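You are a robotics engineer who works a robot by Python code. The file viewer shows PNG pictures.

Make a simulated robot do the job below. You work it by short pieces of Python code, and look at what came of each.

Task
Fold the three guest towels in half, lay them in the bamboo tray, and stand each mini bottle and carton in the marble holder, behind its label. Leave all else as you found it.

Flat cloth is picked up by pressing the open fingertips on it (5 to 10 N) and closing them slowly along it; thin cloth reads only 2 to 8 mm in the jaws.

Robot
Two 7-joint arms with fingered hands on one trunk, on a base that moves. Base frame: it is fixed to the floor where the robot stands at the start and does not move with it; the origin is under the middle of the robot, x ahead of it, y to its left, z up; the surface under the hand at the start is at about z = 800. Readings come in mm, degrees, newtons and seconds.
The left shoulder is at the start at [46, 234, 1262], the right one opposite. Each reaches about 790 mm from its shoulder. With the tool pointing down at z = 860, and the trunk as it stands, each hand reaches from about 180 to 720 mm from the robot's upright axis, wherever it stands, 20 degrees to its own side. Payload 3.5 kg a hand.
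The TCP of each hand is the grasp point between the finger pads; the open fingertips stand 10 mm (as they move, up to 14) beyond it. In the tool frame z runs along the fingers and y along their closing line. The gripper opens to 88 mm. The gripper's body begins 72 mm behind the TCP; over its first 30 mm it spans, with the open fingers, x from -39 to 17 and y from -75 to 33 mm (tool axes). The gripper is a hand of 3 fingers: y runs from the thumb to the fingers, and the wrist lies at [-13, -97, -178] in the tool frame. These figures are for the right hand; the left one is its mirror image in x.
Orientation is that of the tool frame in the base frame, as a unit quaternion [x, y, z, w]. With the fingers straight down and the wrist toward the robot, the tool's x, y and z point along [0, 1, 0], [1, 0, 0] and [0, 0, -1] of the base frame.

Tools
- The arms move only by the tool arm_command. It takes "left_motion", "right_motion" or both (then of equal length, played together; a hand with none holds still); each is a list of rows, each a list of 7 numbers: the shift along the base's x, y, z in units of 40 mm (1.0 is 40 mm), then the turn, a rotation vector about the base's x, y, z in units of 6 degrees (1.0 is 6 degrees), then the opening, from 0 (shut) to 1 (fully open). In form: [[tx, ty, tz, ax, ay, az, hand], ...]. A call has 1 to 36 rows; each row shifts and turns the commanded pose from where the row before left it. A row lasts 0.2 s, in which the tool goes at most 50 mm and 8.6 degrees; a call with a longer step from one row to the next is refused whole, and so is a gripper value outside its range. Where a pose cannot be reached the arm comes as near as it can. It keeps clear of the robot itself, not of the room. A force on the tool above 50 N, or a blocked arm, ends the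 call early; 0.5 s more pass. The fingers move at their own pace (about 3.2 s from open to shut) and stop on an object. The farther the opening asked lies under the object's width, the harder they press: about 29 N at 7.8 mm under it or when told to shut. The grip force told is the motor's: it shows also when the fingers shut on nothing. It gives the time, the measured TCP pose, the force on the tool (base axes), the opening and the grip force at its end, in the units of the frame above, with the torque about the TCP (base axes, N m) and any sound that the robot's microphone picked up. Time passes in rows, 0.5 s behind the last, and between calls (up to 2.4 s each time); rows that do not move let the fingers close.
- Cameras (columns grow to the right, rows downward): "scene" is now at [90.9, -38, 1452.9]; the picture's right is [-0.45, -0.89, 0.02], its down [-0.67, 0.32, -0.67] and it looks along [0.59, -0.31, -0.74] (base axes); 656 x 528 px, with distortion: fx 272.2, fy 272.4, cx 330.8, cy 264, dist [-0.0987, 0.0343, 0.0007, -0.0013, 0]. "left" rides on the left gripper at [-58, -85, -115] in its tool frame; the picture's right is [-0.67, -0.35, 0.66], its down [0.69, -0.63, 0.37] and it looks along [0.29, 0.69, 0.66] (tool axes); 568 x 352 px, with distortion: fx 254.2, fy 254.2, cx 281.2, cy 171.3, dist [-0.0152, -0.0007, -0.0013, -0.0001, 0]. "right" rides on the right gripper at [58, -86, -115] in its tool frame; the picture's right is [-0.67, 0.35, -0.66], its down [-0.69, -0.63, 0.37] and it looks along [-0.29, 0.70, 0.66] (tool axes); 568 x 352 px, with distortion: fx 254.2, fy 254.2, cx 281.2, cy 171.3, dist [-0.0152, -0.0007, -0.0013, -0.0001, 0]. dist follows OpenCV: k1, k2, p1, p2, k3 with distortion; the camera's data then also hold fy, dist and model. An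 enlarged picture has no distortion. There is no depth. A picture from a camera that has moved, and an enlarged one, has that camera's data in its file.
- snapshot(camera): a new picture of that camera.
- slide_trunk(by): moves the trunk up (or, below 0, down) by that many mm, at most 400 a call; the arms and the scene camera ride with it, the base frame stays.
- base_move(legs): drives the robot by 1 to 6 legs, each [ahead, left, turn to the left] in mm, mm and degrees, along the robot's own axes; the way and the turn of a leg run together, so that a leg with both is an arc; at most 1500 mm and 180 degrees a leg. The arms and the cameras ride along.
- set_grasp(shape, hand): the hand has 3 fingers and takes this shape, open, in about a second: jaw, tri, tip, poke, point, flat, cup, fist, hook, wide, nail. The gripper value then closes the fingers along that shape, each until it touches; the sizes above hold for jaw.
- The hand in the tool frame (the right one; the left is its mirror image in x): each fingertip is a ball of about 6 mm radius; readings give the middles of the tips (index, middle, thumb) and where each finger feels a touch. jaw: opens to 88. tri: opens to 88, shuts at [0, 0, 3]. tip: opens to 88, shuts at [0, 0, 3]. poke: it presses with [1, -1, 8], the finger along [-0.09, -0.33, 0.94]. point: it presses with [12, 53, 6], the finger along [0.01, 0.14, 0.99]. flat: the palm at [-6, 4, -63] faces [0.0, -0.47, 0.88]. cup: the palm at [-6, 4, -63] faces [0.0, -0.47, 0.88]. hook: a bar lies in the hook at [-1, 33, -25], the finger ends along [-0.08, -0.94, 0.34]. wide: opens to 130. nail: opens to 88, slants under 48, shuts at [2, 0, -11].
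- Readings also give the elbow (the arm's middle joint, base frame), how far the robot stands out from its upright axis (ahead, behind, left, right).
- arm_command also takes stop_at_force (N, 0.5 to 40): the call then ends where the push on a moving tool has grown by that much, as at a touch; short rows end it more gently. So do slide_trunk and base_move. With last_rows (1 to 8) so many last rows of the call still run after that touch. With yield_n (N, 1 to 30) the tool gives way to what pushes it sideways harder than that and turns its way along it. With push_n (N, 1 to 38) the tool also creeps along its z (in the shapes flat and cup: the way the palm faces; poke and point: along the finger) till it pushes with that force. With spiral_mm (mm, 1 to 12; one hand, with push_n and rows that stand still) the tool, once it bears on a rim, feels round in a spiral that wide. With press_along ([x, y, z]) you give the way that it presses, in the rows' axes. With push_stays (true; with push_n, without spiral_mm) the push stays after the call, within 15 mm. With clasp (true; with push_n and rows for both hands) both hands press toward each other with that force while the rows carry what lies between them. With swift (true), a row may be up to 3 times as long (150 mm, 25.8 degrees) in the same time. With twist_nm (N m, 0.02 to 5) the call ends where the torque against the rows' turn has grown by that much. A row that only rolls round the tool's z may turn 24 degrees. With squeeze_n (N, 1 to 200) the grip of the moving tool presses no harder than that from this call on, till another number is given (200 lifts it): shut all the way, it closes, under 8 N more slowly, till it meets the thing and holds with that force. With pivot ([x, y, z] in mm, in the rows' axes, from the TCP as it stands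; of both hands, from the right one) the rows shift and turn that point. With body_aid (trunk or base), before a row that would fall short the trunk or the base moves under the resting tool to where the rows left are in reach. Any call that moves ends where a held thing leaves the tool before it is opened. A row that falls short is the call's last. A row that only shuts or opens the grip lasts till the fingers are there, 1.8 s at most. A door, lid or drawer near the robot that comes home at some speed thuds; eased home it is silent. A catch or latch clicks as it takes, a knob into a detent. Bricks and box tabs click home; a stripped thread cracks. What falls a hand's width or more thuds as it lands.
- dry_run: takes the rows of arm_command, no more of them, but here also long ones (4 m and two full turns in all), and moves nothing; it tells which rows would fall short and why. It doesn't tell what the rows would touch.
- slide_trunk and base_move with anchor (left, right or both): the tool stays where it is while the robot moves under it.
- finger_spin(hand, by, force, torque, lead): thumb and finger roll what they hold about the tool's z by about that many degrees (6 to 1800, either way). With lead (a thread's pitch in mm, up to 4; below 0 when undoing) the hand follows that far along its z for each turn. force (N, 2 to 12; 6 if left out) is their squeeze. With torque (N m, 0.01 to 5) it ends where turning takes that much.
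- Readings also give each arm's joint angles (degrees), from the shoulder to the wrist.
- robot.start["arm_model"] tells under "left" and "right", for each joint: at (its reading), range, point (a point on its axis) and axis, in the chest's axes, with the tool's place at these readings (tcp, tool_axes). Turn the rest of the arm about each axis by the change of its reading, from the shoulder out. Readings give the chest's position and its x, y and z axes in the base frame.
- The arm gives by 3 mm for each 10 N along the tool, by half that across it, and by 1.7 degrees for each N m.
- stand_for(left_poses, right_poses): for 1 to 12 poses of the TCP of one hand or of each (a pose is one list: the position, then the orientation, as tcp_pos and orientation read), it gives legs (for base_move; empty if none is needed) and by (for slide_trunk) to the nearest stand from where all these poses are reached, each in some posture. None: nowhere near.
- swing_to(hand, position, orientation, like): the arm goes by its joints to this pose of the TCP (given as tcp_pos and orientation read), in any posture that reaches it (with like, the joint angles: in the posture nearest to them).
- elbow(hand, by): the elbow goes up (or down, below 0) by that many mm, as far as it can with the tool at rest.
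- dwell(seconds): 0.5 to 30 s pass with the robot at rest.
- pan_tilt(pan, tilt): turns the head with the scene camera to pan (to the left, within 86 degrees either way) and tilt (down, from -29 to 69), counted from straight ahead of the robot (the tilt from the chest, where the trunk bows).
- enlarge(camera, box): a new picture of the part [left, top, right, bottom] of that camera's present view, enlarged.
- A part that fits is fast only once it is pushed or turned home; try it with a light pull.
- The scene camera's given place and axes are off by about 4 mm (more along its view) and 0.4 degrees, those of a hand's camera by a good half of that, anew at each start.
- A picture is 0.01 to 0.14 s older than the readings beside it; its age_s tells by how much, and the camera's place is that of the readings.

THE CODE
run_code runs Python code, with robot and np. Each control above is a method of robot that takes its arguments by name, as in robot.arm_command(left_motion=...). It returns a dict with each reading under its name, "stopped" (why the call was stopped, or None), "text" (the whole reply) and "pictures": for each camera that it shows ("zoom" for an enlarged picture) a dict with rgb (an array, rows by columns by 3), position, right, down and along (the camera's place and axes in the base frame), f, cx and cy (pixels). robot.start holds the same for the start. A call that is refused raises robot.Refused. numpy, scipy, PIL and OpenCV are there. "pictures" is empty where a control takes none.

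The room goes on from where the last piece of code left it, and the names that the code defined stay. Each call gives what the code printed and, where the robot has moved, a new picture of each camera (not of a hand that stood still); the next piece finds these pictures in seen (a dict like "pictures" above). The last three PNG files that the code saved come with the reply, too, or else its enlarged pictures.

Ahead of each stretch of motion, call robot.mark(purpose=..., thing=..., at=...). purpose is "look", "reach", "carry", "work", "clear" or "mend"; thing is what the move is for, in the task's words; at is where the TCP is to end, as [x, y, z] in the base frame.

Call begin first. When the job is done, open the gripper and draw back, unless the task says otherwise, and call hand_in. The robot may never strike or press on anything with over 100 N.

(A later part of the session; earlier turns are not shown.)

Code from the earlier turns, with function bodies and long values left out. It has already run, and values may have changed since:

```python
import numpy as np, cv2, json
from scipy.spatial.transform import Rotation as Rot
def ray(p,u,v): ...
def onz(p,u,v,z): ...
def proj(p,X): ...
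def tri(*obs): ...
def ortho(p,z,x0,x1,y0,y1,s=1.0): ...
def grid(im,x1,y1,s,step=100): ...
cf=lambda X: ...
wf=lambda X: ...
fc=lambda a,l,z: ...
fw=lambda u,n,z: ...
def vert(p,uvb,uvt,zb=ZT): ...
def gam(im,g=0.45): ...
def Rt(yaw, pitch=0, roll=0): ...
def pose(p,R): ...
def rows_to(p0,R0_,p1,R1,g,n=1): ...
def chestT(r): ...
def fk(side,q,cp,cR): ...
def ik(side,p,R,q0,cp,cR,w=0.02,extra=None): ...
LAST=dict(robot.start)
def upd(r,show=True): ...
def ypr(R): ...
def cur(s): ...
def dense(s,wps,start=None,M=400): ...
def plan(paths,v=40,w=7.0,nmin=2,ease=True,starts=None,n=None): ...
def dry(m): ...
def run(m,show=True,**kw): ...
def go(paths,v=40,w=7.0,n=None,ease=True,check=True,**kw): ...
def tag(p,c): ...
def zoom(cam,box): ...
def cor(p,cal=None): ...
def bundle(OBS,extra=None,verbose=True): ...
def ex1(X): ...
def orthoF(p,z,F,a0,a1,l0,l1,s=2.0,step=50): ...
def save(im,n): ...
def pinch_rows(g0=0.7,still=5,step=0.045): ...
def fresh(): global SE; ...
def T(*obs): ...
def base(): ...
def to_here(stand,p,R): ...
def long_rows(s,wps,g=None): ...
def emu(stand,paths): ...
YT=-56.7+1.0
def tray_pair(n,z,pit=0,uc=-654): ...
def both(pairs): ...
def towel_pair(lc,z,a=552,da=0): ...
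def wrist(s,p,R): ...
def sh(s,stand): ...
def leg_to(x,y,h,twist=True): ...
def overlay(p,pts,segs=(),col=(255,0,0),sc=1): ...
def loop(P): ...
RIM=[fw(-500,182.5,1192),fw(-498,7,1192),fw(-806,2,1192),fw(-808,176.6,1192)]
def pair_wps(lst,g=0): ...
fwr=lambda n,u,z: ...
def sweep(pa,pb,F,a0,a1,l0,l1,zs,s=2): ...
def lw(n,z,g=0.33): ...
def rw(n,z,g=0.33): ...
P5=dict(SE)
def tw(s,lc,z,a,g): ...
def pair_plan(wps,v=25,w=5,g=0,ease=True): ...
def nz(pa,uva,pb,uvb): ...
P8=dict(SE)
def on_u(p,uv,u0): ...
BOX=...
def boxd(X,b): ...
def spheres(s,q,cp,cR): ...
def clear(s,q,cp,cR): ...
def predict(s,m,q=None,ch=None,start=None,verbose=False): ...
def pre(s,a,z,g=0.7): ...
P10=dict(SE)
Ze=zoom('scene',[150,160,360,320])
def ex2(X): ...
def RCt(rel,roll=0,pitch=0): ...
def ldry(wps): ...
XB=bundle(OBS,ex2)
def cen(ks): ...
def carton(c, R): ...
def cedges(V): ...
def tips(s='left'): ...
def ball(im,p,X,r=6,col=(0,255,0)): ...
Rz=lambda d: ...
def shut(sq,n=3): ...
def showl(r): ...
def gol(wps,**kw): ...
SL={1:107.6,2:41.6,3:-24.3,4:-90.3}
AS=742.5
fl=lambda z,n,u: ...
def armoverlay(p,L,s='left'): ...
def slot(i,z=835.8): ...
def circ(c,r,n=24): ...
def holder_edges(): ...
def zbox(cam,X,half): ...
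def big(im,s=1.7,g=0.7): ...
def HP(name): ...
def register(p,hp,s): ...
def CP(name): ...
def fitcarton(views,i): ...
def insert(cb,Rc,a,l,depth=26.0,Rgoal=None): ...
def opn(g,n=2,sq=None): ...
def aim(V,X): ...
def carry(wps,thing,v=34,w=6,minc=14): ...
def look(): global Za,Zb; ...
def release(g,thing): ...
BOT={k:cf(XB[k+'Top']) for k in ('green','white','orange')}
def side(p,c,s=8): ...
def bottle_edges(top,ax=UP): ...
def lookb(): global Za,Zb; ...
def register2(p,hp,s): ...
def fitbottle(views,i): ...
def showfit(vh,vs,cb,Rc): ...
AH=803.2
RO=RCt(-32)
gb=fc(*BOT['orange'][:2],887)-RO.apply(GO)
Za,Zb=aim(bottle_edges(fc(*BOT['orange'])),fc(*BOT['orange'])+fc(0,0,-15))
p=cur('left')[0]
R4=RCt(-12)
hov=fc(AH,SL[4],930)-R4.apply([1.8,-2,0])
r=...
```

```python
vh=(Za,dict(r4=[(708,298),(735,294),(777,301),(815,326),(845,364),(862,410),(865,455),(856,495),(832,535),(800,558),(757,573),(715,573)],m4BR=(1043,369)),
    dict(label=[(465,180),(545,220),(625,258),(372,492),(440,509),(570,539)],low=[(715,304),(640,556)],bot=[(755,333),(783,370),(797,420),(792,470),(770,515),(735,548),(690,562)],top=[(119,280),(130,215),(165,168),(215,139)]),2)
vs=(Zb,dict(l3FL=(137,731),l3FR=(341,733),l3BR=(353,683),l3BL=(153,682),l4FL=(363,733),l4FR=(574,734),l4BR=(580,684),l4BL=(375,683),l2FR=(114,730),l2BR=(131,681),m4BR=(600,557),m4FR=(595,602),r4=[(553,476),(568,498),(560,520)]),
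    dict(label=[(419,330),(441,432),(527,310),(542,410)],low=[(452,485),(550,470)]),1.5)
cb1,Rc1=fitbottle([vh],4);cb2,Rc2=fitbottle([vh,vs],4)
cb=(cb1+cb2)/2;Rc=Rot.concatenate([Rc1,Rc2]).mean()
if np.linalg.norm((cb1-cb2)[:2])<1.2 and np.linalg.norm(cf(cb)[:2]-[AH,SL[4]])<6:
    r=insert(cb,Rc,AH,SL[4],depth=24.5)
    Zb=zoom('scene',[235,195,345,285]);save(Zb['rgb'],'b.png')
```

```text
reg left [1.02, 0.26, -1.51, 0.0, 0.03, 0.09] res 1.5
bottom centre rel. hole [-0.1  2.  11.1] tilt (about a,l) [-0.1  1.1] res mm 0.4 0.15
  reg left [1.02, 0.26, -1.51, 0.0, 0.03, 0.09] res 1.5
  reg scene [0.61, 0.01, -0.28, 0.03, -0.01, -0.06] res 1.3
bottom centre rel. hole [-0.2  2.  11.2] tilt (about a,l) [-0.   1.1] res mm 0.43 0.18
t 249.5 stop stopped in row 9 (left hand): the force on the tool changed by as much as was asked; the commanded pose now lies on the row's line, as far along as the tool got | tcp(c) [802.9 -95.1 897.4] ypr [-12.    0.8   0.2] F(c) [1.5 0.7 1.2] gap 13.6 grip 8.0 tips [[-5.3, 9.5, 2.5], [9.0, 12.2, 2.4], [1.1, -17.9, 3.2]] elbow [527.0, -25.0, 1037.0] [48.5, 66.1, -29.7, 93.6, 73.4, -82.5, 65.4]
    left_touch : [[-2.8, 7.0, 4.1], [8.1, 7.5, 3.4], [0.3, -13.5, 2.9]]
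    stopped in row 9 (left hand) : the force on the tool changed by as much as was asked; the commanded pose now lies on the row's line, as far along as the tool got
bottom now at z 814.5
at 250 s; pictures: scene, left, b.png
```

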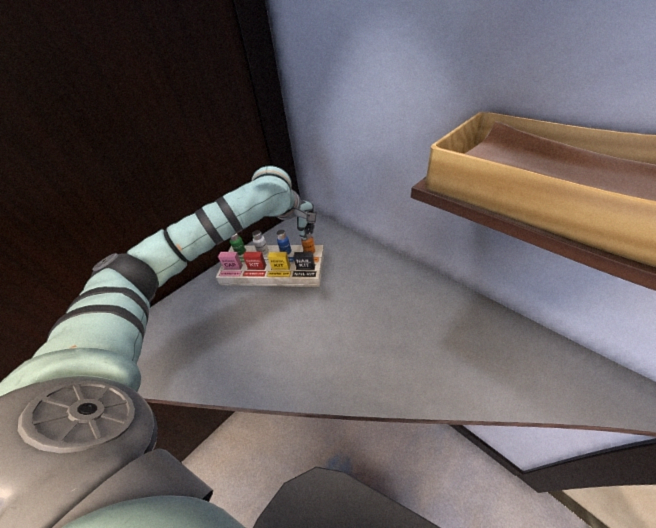

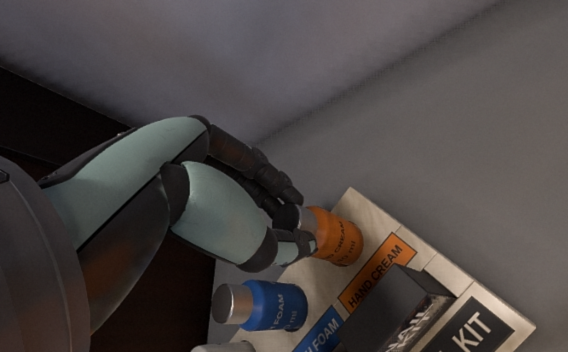

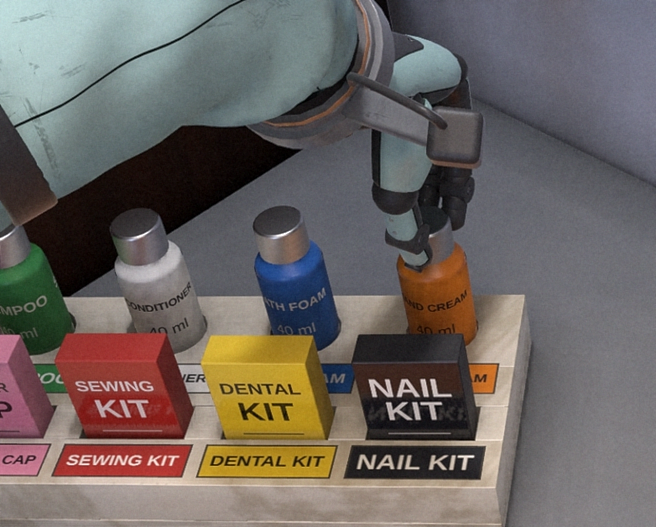

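```python
release(0.42,'hand cream bottle')
p,R=cur('left');end=fc(625,-10,1000)
m=plan({'left':[(p+fc(0,0,35),R,0.45),(fc(740,-65,975),RCt(-12),0.7),(end,RCt(-12),1.0)]},v=26)
N=len(m['left_motion']);m['right_motion']=[[0,0,0,0,0,0,float(g)] for g in np.linspace(0.4,1,N)]
t=dry(m);print(t.split('\n')[0]);q,o=predict('left',m);print(min(x[0] for x in o))
if t.startswith('every'):
    robot.mark(purpose='clear',thing='marble holder',at=list(map(float,end)))
    r=run(m)
```

```text
t 251.2 stop None | tcp(c) [803.1 -95.1 897. ] ypr [-12.    0.8   0.3] F(c) [1.3 0.8 0.2] gap 35.4 grip 0.1 tips [[-4.1, 24.2, 4.3], [9.1, 23.8, 2.8], [-0.2, -24.4, 3.3]] elbow [527.0, -25.0, 1037.0] [48.5, 66.1, -29.7, 93.6, 73.3, -82.5, 65.4]
    left_mean force : [1.5, 0.23, 0.61]
    right_mean force : [-1.72, 3.14, -1.49]
every row is in reach
(141, 'upper', 'lwall')
t 254.2 stopped: None
  left [590.6, -205.9, 1000.4] ypr [-30.3   0.3  -0. ] F [0.0, 0.9, 0.7] gap 84.7 grip 0.0 elbow [388.0, 79.0, 1307.0] q [31.4, 133.0, -31.1, 134.7, 90.5, -40.6, 74.6]
  right [111.7, -722.7, 1018.9] ypr [-55.4  -2.9  -0.5] F [-1.0, 1.4, -2.2] gap 84.7 grip 0.1 elbow [-227.0, -673.0, 1266.0] q [37.6, 121.2, -16.9, 143.8, 103.4, -73.9, 98.1]
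    left joints allow a turn about the tool's z of : [10.0, -80.0]
    right joints allow a turn about the tool's z of : [0.0, -90.0]
at 254 s; pictures: scene, right, left
```

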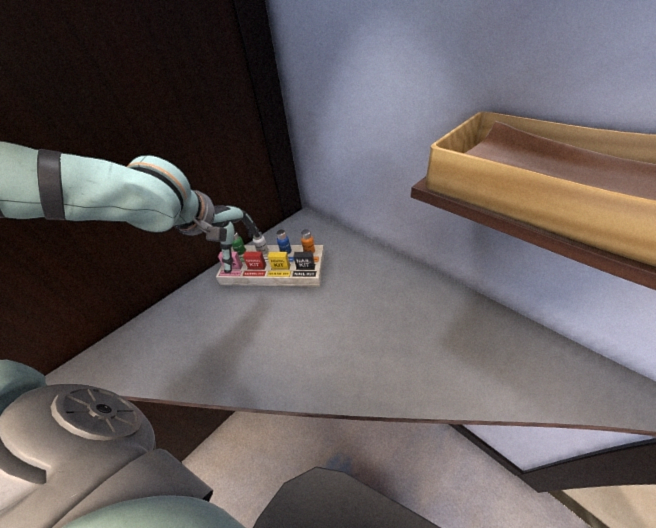

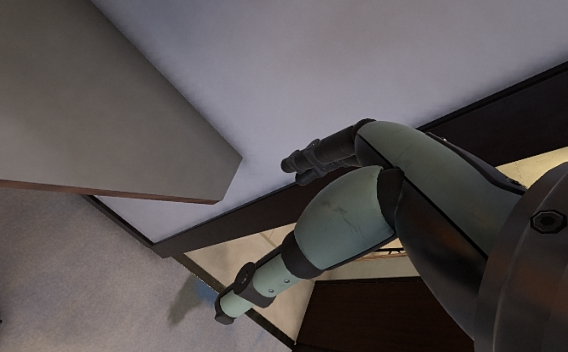

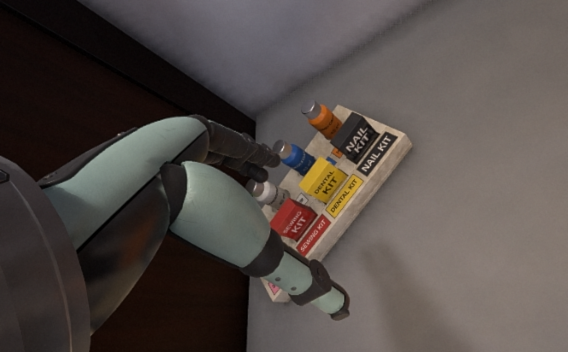

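```python
fresh()
Zb=zoom('scene',[205,205,340,305]);E=[]
for i in SL: E+=loop(circ(fc(AH,SL[i],900),11.3,16))+loop(carton(fc(AS,SL[i],880),Rz(-18.3+90))[:4])
save(np.hstack([Zb['rgb'],overlay(Zb,[],E,col=(255,255,0))]),'a.png')
Zt=zoom('scene',[400,90,656,300]);save(overlay(Zt,[XB['shelfFL']],loop(RIM)),'b.png')
Za=zbox('left',fc(770,10,860),170);save(big(Za['rgb'],1.6,0.7),'c.png')
print('tray rim corners',wf(onz(cor(SE['scene']),431,150,1192)),wf(onz(cor(SE['scene']),481,113,1192)))
```

```text
tray rim corners [-507.4  196.4 1192. ] [-501.9   22.1 1192. ]
at 254 s; pictures: a.png, b.png, c.png
```

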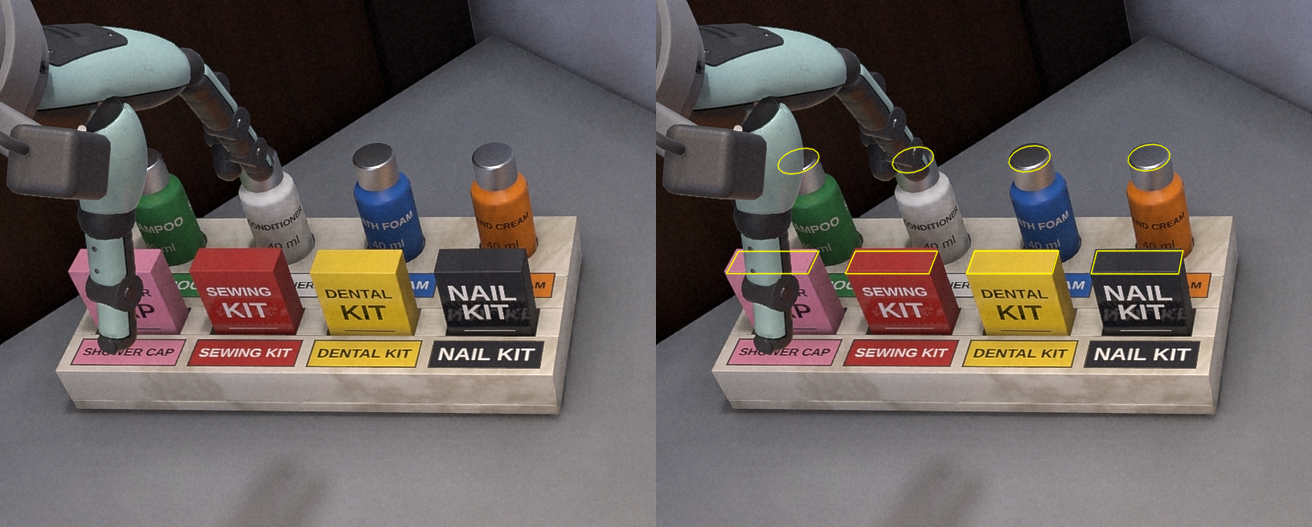

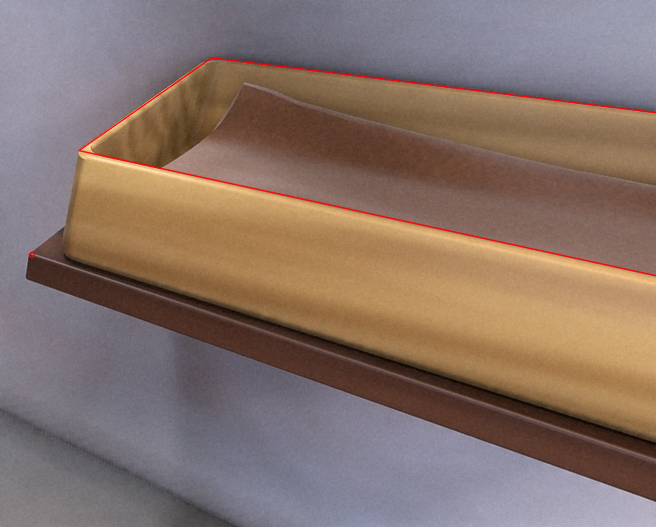

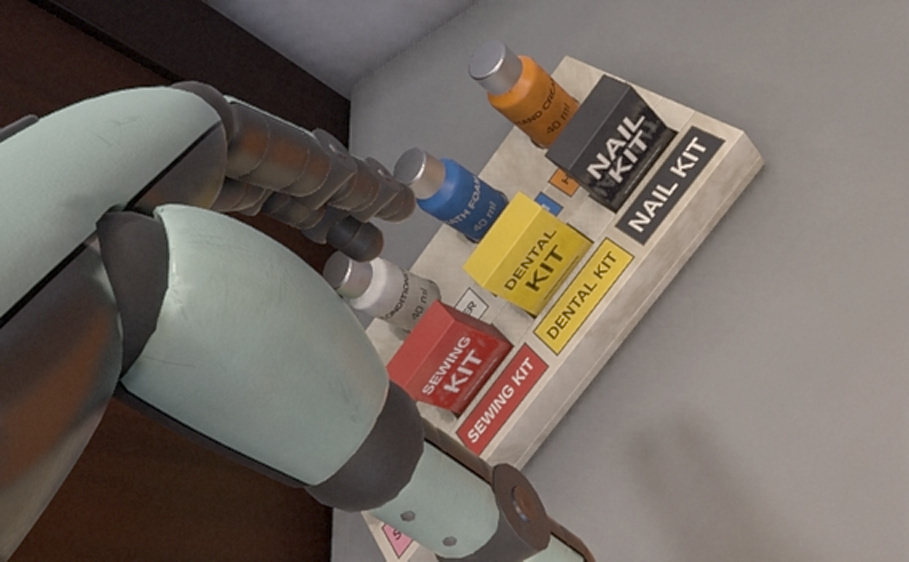

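```python
X,e=T((Zt,244,83),(Ze,149,201));print('left fold corner',wf(X),e)
print('mid fold',nz(Ze,(320,198),Zt,(560,165)))
print('right fold corner',nz(Ze,(487,162),P10['right'],(268,168)))
```

```text
left fold corner [-536.9   63.9 1197.2] [0.4, 0.4]
mid fold (array([-650. ,   55.4, 1179.8]), array([-681.6,   55.4, 1179.8]))
right fold corner (array([-773.6,   70.6, 1207.4]), array([-736.2,   70.6, 1207.4]))
at 254 s; pictures: none, as the robot has not moved
```

```python
fz=lambda z,u,n: fw(u,n,z)
ims=[gam(orthoF(p,55,fz,1130,1230,-820,-490,3,step=20),0.7) for p in (SE['scene'],Ze,P8['scene'],P5['scene'])]
save(np.vstack(ims),'a.png')
print([wf(cor(p)['position']) for p in (SE['scene'],Ze)])
```

```text
[array([-647.2,  506.4, 1330.4]), array([-742.6,  569.3, 1541.6])]
at 254 s; pictures: a.png
```

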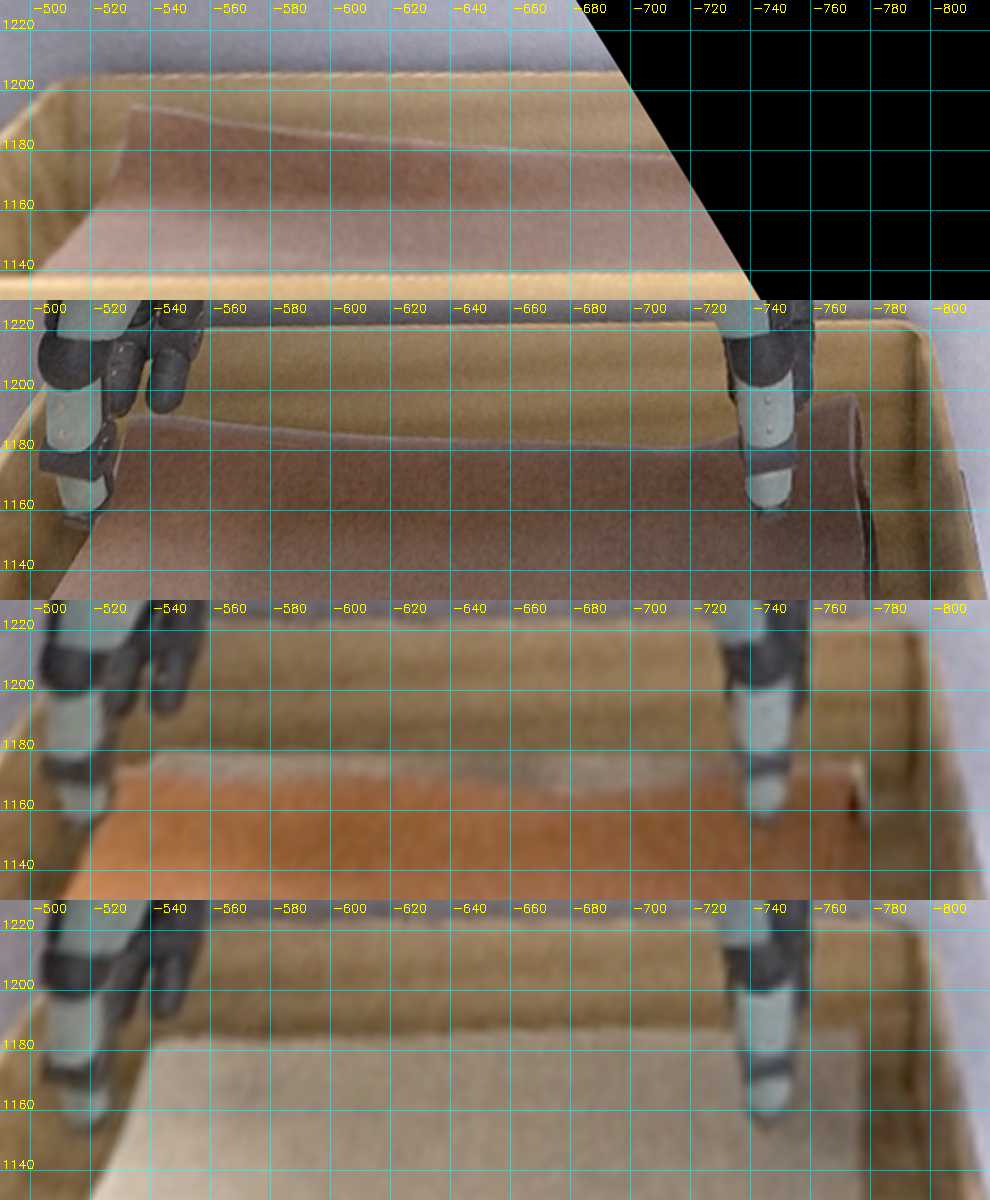

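```python
def tp2(n,z,pit=15,half=100,g=0.05): return [(fw(-654+sg*half,n+sg*1.7,z),Rt(YT,pit),g) for sg in (1,-1)]
robot.mark(purpose='reach',thing='brown guest towel (standing fold edge)',at=list(map(float,tp2(90,1192)[0][0])))
r=upd(robot.slide_trunk(by=200));print(r['chest position'])
r=upd(robot.pan_tilt(pan=-12,tilt=42),False)
pre_=tp2(130,1232)
paths={'left':[(fw(-450,260,1240),Rt(-45,8),0.5),pre_[0]],'right':[(fw(-865,205,1243),Rt(YT,8),0.5),pre_[1]]}
stroke=both([tp2(92,1194),tp2(66,1192),tp2(52,1184),tp2(44,1171)])
m=plan(paths,v=26);t=dry(m);print(len(m['left_motion']),t.split('\n')[0][:400])
ms=plan(stroke,v=10,starts={'left':pre_[0][:2],'right':pre_[1][:2]})
for i,s in enumerate(('left','right')):
    q,o=predict(s,m);print(s,[x[0][0] for x in o],q)
    q,o=predict(s,ms,q,start=pre_[i][:2]);print([x[0] for x in o][-2:])
```

```text
t 257.2 stopped: None
  left [590.6, -205.2, 1199.0] ypr [-30.3  -0.   -0.3] F [0.0, -0.1, 0.4] gap 84.7 grip 0.0 elbow [393.0, 84.0, 1502.0] q [-15.7, 128.3, 5.9, 122.2, 90.9, -42.2, 75.0]
  right [111.6, -722.6, 1217.7] ypr [-55.4  -2.6  -0.3] F [-1.1, 1.5, -0.9] gap 84.7 grip 0.3 elbow [-184.0, -608.0, 1556.0] q [-11.7, 142.6, 8.3, 131.6, 96.4, -43.9, 93.2]
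[12.4, -219.9, 1326.2]
18 left hand would fall short: row 11, 12, 13, 14, 15, 16, 17, 18 (row 11: joint 1, 2 at its end (1 is at the shoulder); short by 6.0 mm and 0.0 degrees; another posture of the arm reaches the last pose; with body_aid the robot looks for a place from which the rows are in reach)
left [220, 226, 236, 238, 220, 203, 187, 171, 156, 143, 141, 139, 137, 136, 136, 136, 136, 136] [-63.  144.   71.1 117.6  60.4 -36.   94.6]
[(123, 'body', 'tray'), (122, 'body', 'tray')]
right [138, 138, 138, 137, 135, 133, 131, 128, 124, 120, 116, 109, 102, 95, 92, 93, 94, 94] [-63.  144.   71.5 121.   75.7 -72.8 121.8]
[(63, 'body', 'tray'), (62, 'body', 'tray')]
at 259 s; pictures: scene, right, left
```

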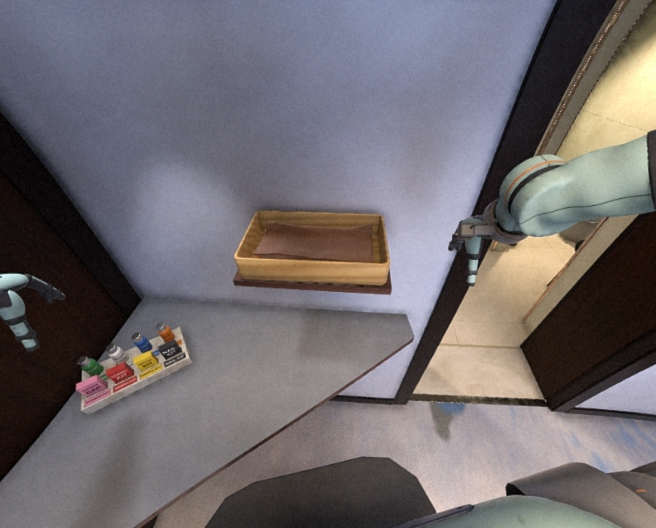

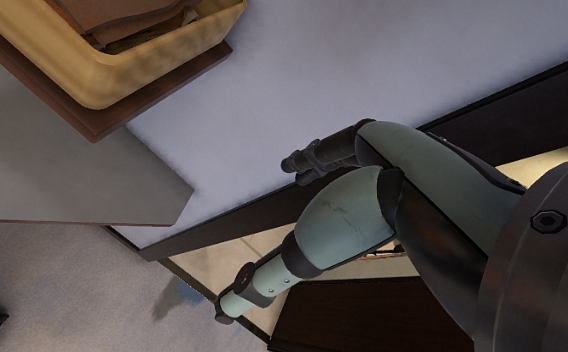

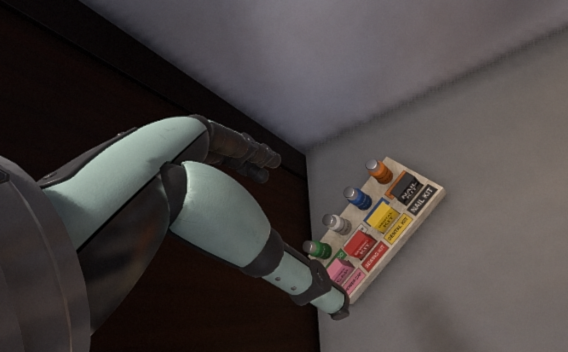

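```python
fresh()
Za=zoom('right',[30,0,260,130]);save(big(Za['rgb'],2,0.55),'a.png')
Zb=zoom('scene',[225,185,400,305]);save(big(Zb['rgb'],1.5,0.8),'b.png')
```

```text
at 259 s; pictures: a.png, b.png
```

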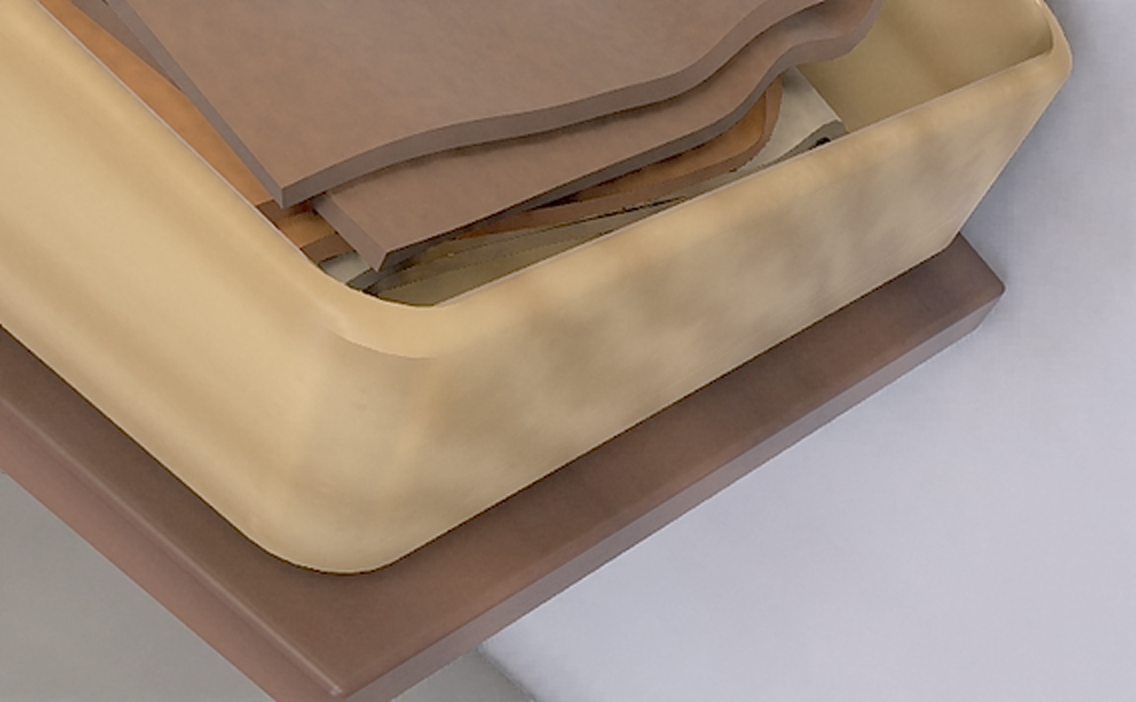

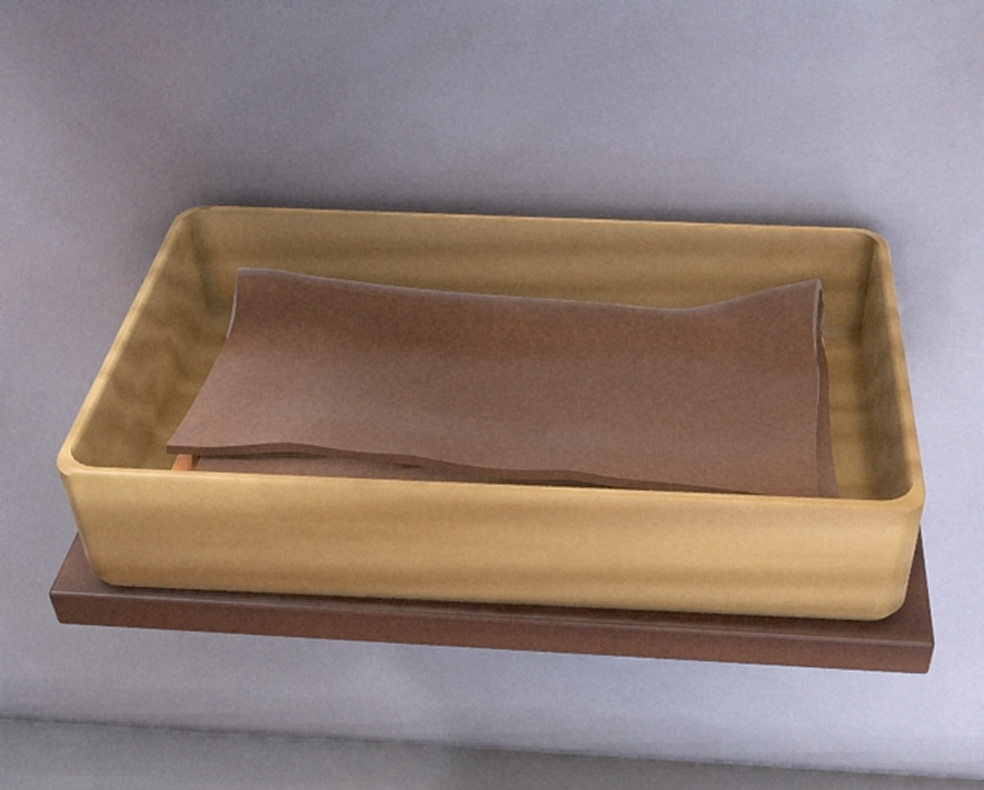

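```python
fs=lambda z,n,u: fw(u,n,z)
save(gam(orthoF(Za,-778,fs,1130,1220,0,190,6,step=10),0.55),'a.png')
cp,cR=chestT(LAST)
LK={}
for i,(s,q0) in enumerate((('left',[79.2,31.8,-50.5,89.1,86.5,-104.3,82.5]),('right',[87.0,58.7,-68.1,111.6,98.8,-110.0,121.7]))):
    q,e=ik(s,pre_[i][0],pre_[i][1],np.array(q0),cp,cR);LK[s]=q;print(s,q,e,fk(s,q,cp,cR)[2][3])
    qa=np.array(LAST[s+'_joint angles'])
    for t_ in np.linspace(0,1,9):
        qq=qa+(q-qa)*t_;p_=fk(s,qq,cp,cR)[0];print('   ',wf(p_),clear(s,qq,cp,cR))
```

```text
left [ 72.2  35.7 -49.8 101.9  67.7 -96.5  85.2] 0.004923497058359086 [ 486.5 -189.3 1287.2]
    [-247.8  366.3 1198.5] (216, 'upper', 'lwall')
    [-212.   363.4 1208. ] (182, 'body', 'lwall')
    [-196.8  350.4 1200.7] (164, 'body', 'lwall')
    [-204.8  322.1 1185.4] (158, 'upper', 'lwall')
    [-237.2  279.8 1172. ] (156, 'upper', 'lwall')
    [-292.8  230.4 1168.6] (167, 'upper', 'lwall')
    [-368.1  183.6 1178.6] (125, 'cam', 'tray')
    [-457.4  148.5 1201.2] (69, 'body', 'tray')
    [-554.   131.7 1232. ] (83, 'body', 'tray')
right [  84.4   60.8  -70.1  122.4   83.4 -113.4  131.2] 0.0038486117207337214 [ -32.4 -729.6 1381.5]
    [-931.6  196.9 1217. ] (136, 'body', 'tray')
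    [-974.2  177.2 1237.4] (128, 'body', 'frame')
    [-998.1  164.3 1237.8] (120, 'body', 'frame')
    [-998.1  152.4 1225.4] (109, 'body', 'frame')
    [-974.3  140.1 1209.9] (96, 'body', 'frame')
    [-930.8  129.2 1199.3] (90, 'body', 'frame')
    [-874.9  122.6 1198.7] (88, 'body', 'tray')
    [-814.   122.1 1209.7] (65, 'body', 'tray')
    [-754.   128.3 1232. ] (83, 'body', 'tray')
at 259 s; pictures: a.png
```

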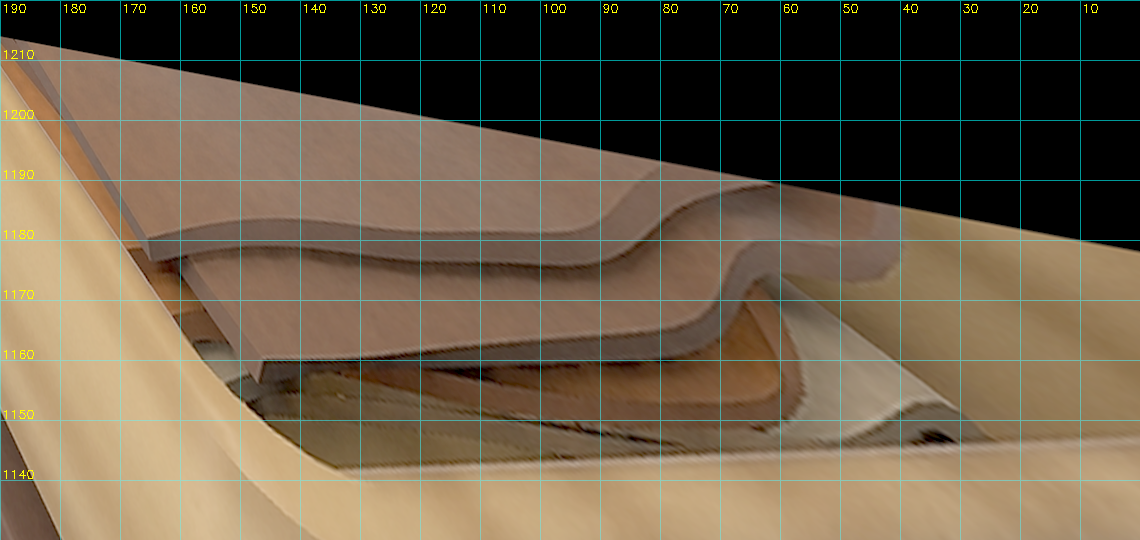

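```python
robot.mark(purpose='reach',thing='brown guest towel (standing fold edge)',at=list(map(float,tp2(90,1200)[0][0])))
r=upd(robot.elbow(hand='left',by=-230))
r=upd(robot.elbow(hand='right',by=-170))
pre_=tp2(105,1232)
paths={'left':[(fw(-450,250,1240),Rt(-45,8),0.45),pre_[0]],'right':[(fw(-865,185,1243),Rt(YT,8),0.45),pre_[1]]}
m=plan(paths,v=26);t=dry(m);print(len(m['left_motion']),t.split('\n')[0][:400])
for i,s in enumerate(('left','right')):
    q,o=predict(s,m);print(s,min(x[0] for x in o),q)
```

```text
t 260.1 stopped: None
  left [590.4, -205.4, 1200.4] ypr [-30.3  -0.   -0.3] F [0.7, 0.0, 0.1] gap 84.7 grip 0.0 elbow [410.0, 117.0, 1436.0] q [-62.4, 114.5, 60.7, 119.6, 90.5, -61.2, 75.1]
  right [111.3, -722.1, 1219.0] ypr [-55.5  -2.9  -0.5] F [-2.8, 2.3, -0.2] gap 84.7 grip 0.0 elbow [-184.0, -607.0, 1557.0] q [-11.4, 142.9, 8.3, 131.4, 97.7, -44.2, 92.2]
    left hand out of reach, approached as far as the arm can : row 1
t 261.5 stopped: None
  left [589.9, -205.9, 1200.4] ypr [-30.3   0.   -0.2] F [1.1, 0.3, 0.1] gap 84.7 grip 0.1 elbow [410.0, 117.0, 1437.0] q [-62.2, 114.5, 60.5, 119.7, 90.5, -61.1, 75.1]
  right [110.9, -722.7, 1219.1] ypr [-55.7  -2.9  -0.5] F [-1.0, 1.0, -1.2] gap 84.7 grip 0.1 elbow [-230.0, -672.0, 1454.0] q [-57.8, 120.0, 64.9, 128.9, 97.9, -77.6, 97.4]
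    right hand out of reach, approached as far as the arm can : row 1
18 left hand would fall short: row 11, 12, 13, 14, 15, 16, 17, 18 (row 11: joint 1, 2 at its end (1 is at the shoulder); short by 18.0 mm and 1.0 degrees; another posture of the arm reaches the last pose; with body_aid the robot looks for a place from which the rows are in reach)
left (136, 'body', 'tray') [-63.  144.   70.5 115.6  59.5 -33.5  93.3]
right (94, 'body', 'tray') [-63.  144.   69.9 117.2  74.  -68.1 118. ]
at 262 s; pictures: scene
```

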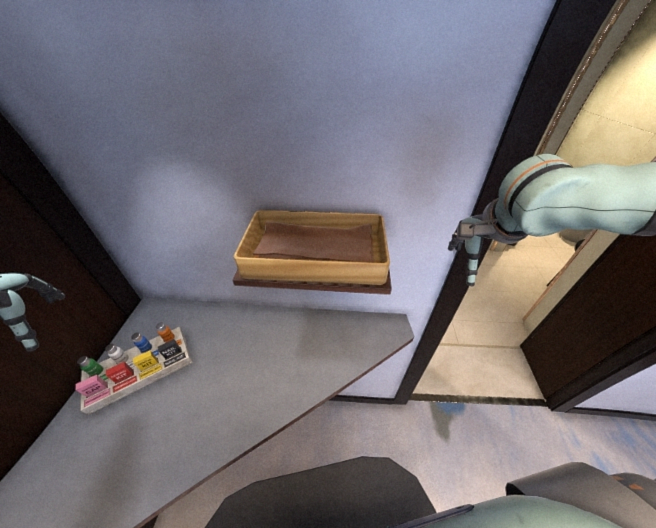

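```python
cp,cR=chestT(LAST)
rs=[paths['right'][0],pre_[1]]+[tp2(*a)[1] for a in [(85,1205),(55,1195),(44,1172),(100,1232)]]
print(robot.dry_run(right_motion=long_rows('right',rs))['text'].split('\n')[0][:300])
def swingcheck(s,P,R,like):
    q,e=ik(s,P,R,np.array(like,float),cp,cR);qa=np.array(LAST[s+'_joint angles']);p0=cur(s)[0];out=[]
    for t_ in np.linspace(0,1,13):
        qq=qa+(q-qa)*t_;p_,R_,pts=fk(s,qq,cp,cR)
        fing=min(round(boxd(p_+R_@np.array(v),b)) for v in ([0,62,5],[0,-57,5]) for b in BOX.values())
        u_=(P-p0)/np.linalg.norm(P-p0);dev=np.linalg.norm((p_-p0)-u_*np.clip((p_-p0)@u_,0,np.linalg.norm(P-p0)))
        out.append((clear(s,qq,cp,cR)[0],fing,round(dev),round(p_[2])))
    print(s,q,round(e,1));print(out);return q
qL=swingcheck('left',fw(-480,265,1265),Rt(-50,10),[72,40,-48,108,75,-100,88])
qR=swingcheck('right',fw(-790,240,1270),Rt(YT,10),[84,61,-66,125,95,-118,132])
```

```text
right hand would fall short: row 2, 3, 4, 5, 6 (row 2: joint 1, 2 at its end (1 is at the shoulder); short by 54.0 mm and 2.0 degrees; another posture of the arm reaches the last pose; with body_aid the robot looks for a place from which the rows are in reach)
left [  72.7   61.6  -46.4  129.6   92.1 -108.2  103.4] 0.0
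[(184, 236, 2, 1199), (182, 209, 30, 1212), (180, 190, 48, 1218), (176, 182, 55, 1218), (171, 185, 50, 1214), (165, 198, 33, 1209), (161, 221, 8, 1206), (158, 253, 11, 1206), (157, 233, 19, 1210), (161, 184, 23, 1220), (169, 135, 20, 1233), (156, 97, 13, 1248), (154, 84, 0, 1265)]
right [  75.7   59.2  -44.5  141.   132.3 -161.   168.6] 1.8
[(136, 121, 2, 1218), (145, 114, 37, 1230), (150, 118, 65, 1235), (157, 127, 82, 1234), (162, 135, 86, 1228), (165, 140, 79, 1221), (165, 142, 63, 1214), (164, 141, 41, 1212), (148, 136, 25, 1214), (126, 106, 18, 1221), (116, 71, 13, 1234), (122, 59, 7, 1250), (143, 83, 1, 1270)]
at 262 s; pictures: scene
```

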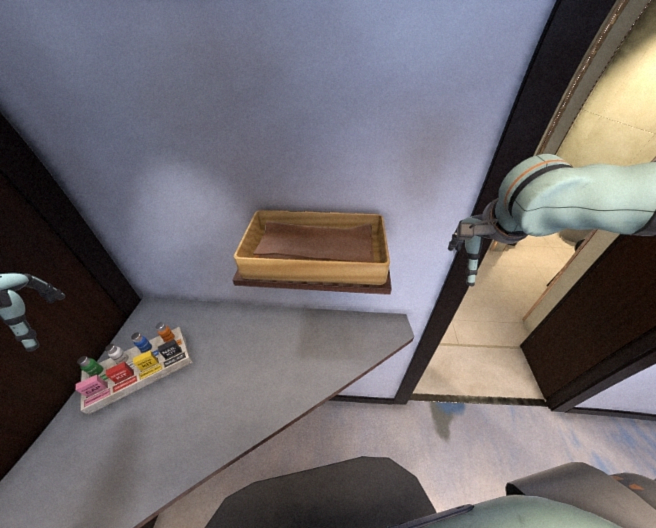

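```python
PL,RL=fw(-545,150,1280),Rt(YT,12);PR,RR_=fw(-762,135,1280),Rt(YT,12)
qL=swingcheck('left',PL,RL,[79,38,-50,103,80,-103,88])
qR=swingcheck('right',PR,RR_,[90,62,-68,122,95,-118,133])
r=upd(robot.swing_to(hand='left',position=list(map(float,PL)),orientation=list(map(float,RL.as_quat())),like=list(map(float,qL))))
r=upd(robot.swing_to(hand='right',position=list(map(float,PR)),orientation=list(map(float,RR_.as_quat())),like=list(map(float,qR))))
```

```text
left [  78.7   39.9  -48.4  102.8   80.8 -102.3   87.2] 0.0
[(184, 236, 2, 1199), (179, 184, 51, 1219), (147, 147, 87, 1227), (126, 124, 105, 1223), (117, 117, 106, 1211), (121, 126, 93, 1196), (139, 153, 76, 1184), (167, 197, 79, 1180), (174, 196, 86, 1186), (176, 152, 82, 1201), (127, 89, 65, 1224), (109, 55, 37, 1252), (133, 74, 0, 1280)]
right [  89.4   63.6  -65.8  120.7   95.2 -115.7  127.6] 0.0
[(136, 121, 2, 1218), (133, 99, 41, 1234), (127, 88, 72, 1243), (123, 83, 92, 1245), (117, 77, 99, 1241), (109, 69, 94, 1234), (99, 60, 81, 1228), (89, 54, 68, 1224), (90, 68, 61, 1225), (102, 63, 50, 1232), (104, 46, 36, 1243), (112, 55, 19, 1260), (125, 71, 0, 1280)]
t 265.8 stopped: None
  left [460.0, -548.2, 1280.1] ypr [-55.7  11.8   0.1] F [1.6, -0.1, -0.1] gap 84.7 grip 0.1 elbow [493.0, -184.0, 1325.0] q [78.0, 39.7, -47.5, 103.2, 80.8, -103.3, 87.3]
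  right [111.5, -723.2, 1218.8] ypr [-55.5  -2.9  -0.5] F [-1.9, 1.9, -2.3] gap 84.7 grip 0.0 elbow [-230.0, -673.0, 1451.0] q [-60.5, 119.8, 67.7, 128.9, 97.8, -78.1, 97.4]
t 269.7 stopped: None
  left [460.3, -547.8, 1280.1] ypr [-55.7  11.8   0.1] F [0.3, 0.2, 0.4] gap 84.7 grip 0.1 elbow [493.0, -184.0, 1324.0] q [77.8, 39.5, -47.2, 103.3, 80.8, -103.6, 87.3]
  right [287.1, -679.1, 1279.8] ypr [-55.6  11.8  -0. ] F [-1.0, 2.4, -1.3] gap 84.7 grip 0.1 elbow [-42.0, -727.0, 1411.0] q [90.3, 63.7, -67.0, 121.1, 95.3, -115.2, 128.1]
at 270 s; pictures: scene, right, left
```

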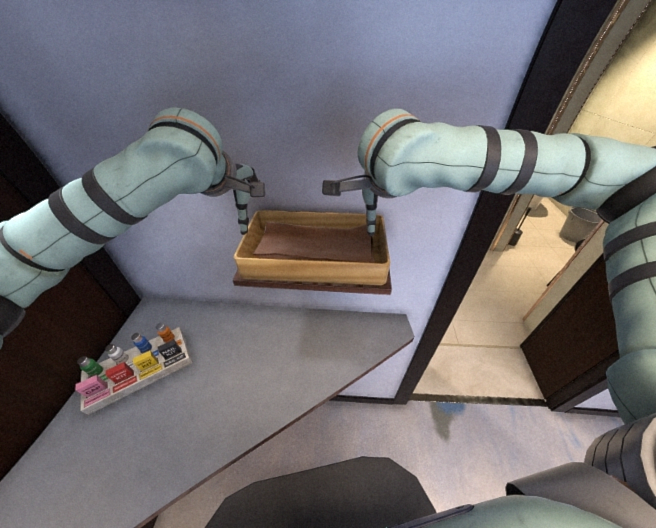

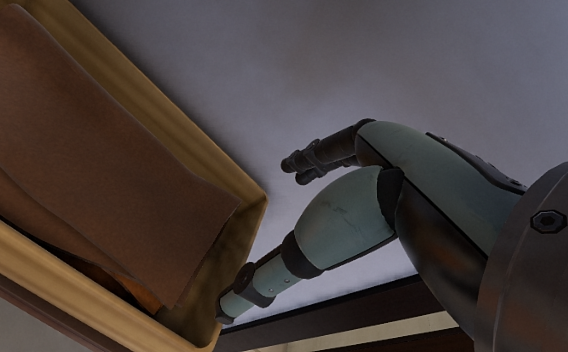

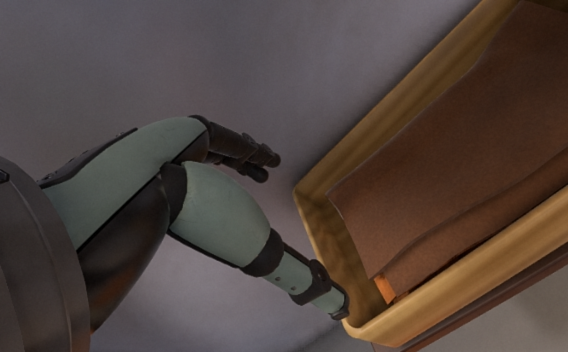

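```python
m=plan(both([tp2(105,1240,g=0.3),tp2(82,1212,g=0.05)]),n=14)
t=dry(m);print(t.split('\n')[0][:200]);assert t.startswith('every')
r=run(m,show=False)
robot.mark(purpose='work',thing='brown guest towel (press the fold flat)',at=list(map(float,tp2(46,1173)[0][0])))
r=go(both([tp2(66,1203),tp2(54,1189),tp2(46,1173)]),v=6,ease=False,stop_at_force=6)
```

```text
every row is in reach
t 275.5 stopped: None
  left [508.2, -637.4, 1172.6] ypr [-55.7  14.9  -0. ] F [1.7, 0.0, 1.1] gap 3.7 grip 0.0 elbow [460.1, -232.0, 1266.0] q [71.8, 25.9, -52.9, 77.9, 55.8, -76.9, 70.3]
  right [342.8, -750.9, 1173.2] ypr [-55.6  15.2   0. ] F [-1.1, 3.8, 0.3] gap 4.1 grip 0.1 elbow [-20.0, -731.0, 1332.0] q [75.3, 55.6, -69.9, 105.0, 65.6, -96.3, 114.7]
    left joints allow a turn about the tool's z of : [80.0, -80.0]
    right joints allow a turn about the tool's z of : [40.0, -300.0]
at 276 s; pictures: scene, right, left
```

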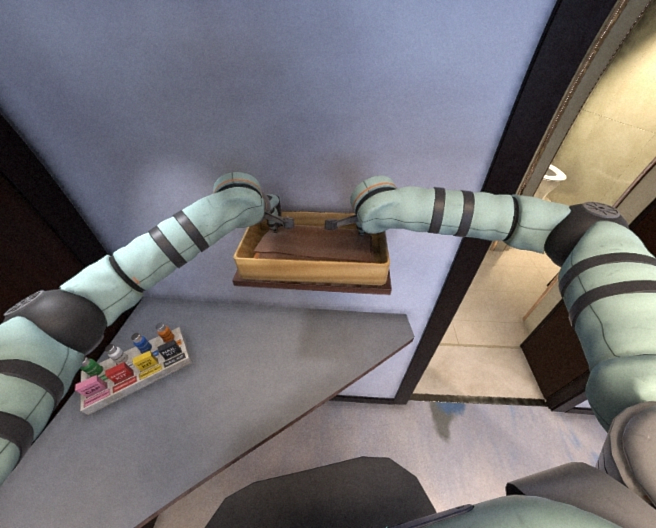

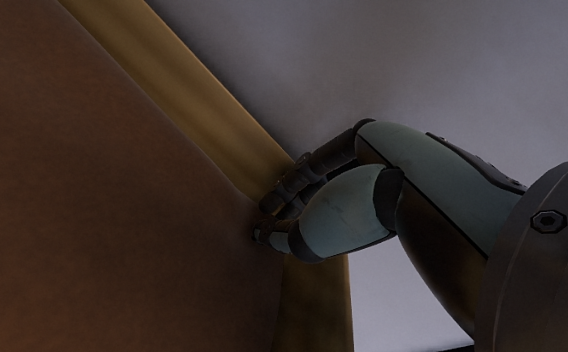

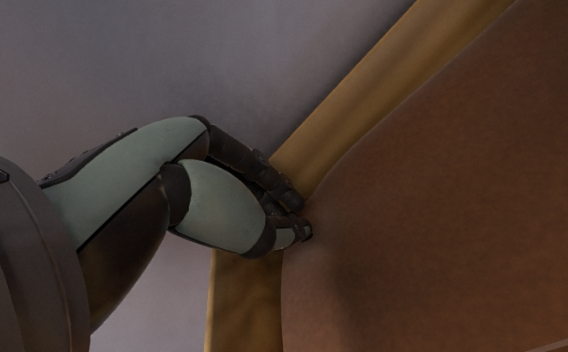

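```python
r=go(both([tp2(46,1166)]),n=3,ease=False,stop_at_force=5)
robot.mark(purpose='clear',thing='brown guest towel',at=list(map(float,tp2(135,1260)[0][0])))
r=go(both([tp2(50,1200),tp2(80,1240,g=0.2),tp2(135,1262,pit=8,g=0.5)]),v=16)
```

```text
t 276.6 stopped: None
  left [508.4, -638.1, 1167.7] ypr [-55.7  15.   -0.1] F [0.7, 1.0, 3.5] gap 4.4 grip 0.1 elbow [459.0, -232.0, 1263.0] q [71.4, 25.5, -53.2, 77.2, 55.1, -76.0, 69.9]
  right [343.0, -750.6, 1167.3] ypr [-56.1  15.1  -0. ] F [-1.6, 0.7, 2.3] gap 3.1 grip 0.1 elbow [-18.0, -730.0, 1328.0] q [74.7, 55.0, -70.2, 104.5, 64.8, -96.3, 115.4]
    left joints allow a turn about the tool's z of : [80.0, -80.0]
    right joints allow a turn about the tool's z of : [40.0, -300.0]
t 279.3 stopped: None
  left [461.1, -564.2, 1260.2] ypr [-55.6   8.2  -0. ] F [1.2, -0.2, 0.3] gap 42.2 grip 0.0 elbow [486.0, -201.0, 1319.0] q [78.1, 36.0, -48.9, 97.3, 81.1, -102.5, 85.0]
  right [295.3, -677.0, 1260.9] ypr [-55.5   7.7   0. ] F [-0.3, 2.2, -1.3] gap 42.2 grip 0.0 elbow [-32.0, -728.0, 1401.0] q [88.4, 61.3, -66.9, 117.9, 96.1, -113.9, 126.2]
    left joints allow a turn about the tool's z of : [120.0, -100.0]
    right joints allow a turn about the tool's z of : [80.0, -140.0]
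at 279 s; pictures: scene, right, left
```

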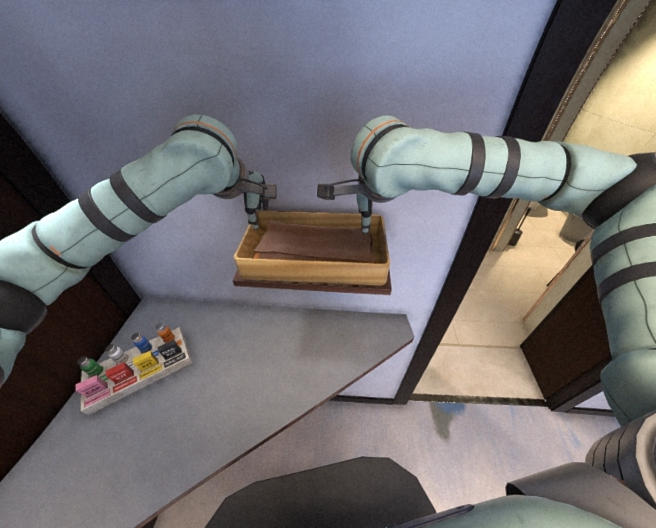

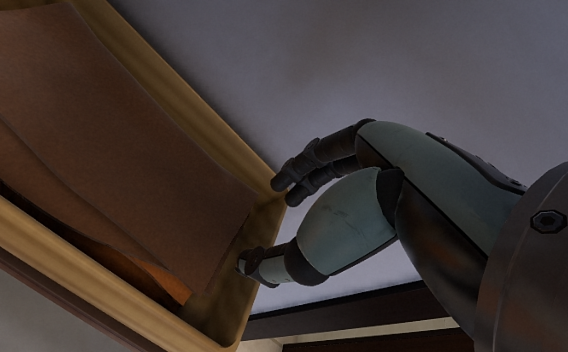

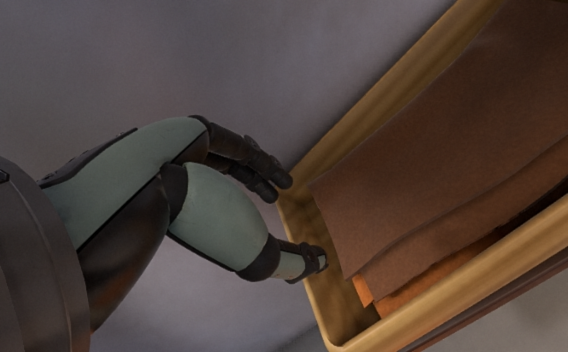

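```python
fresh()
Zb=zoom('scene',[225,185,400,305]);save(big(Zb['rgb'],1.5,0.8),'b.png')
save(gam(np.vstack([orthoF(SE['left'],1163,fwr,-200,10,-830,-480,2.2),orthoF(SE['right'],1163,fwr,-200,10,-830,-480,2.2)]),0.55),'a.png')
save(np.vstack([gam(orthoF(p,35,fz,1130,1230,-820,-490,3,step=20),0.6) for p in (Zb,SE['left'],SE['right'])]),'c.png')
print([wf(cor(p)['position']) for p in (Zb,SE['left'],SE['right'])])
```

```text
[array([-722.6,  567. , 1546. ]), array([-611.9,  234.1, 1360.9]), array([-697.4,  233.1, 1362.2])]
at 279 s; pictures: b.png, a.png, c.png
```

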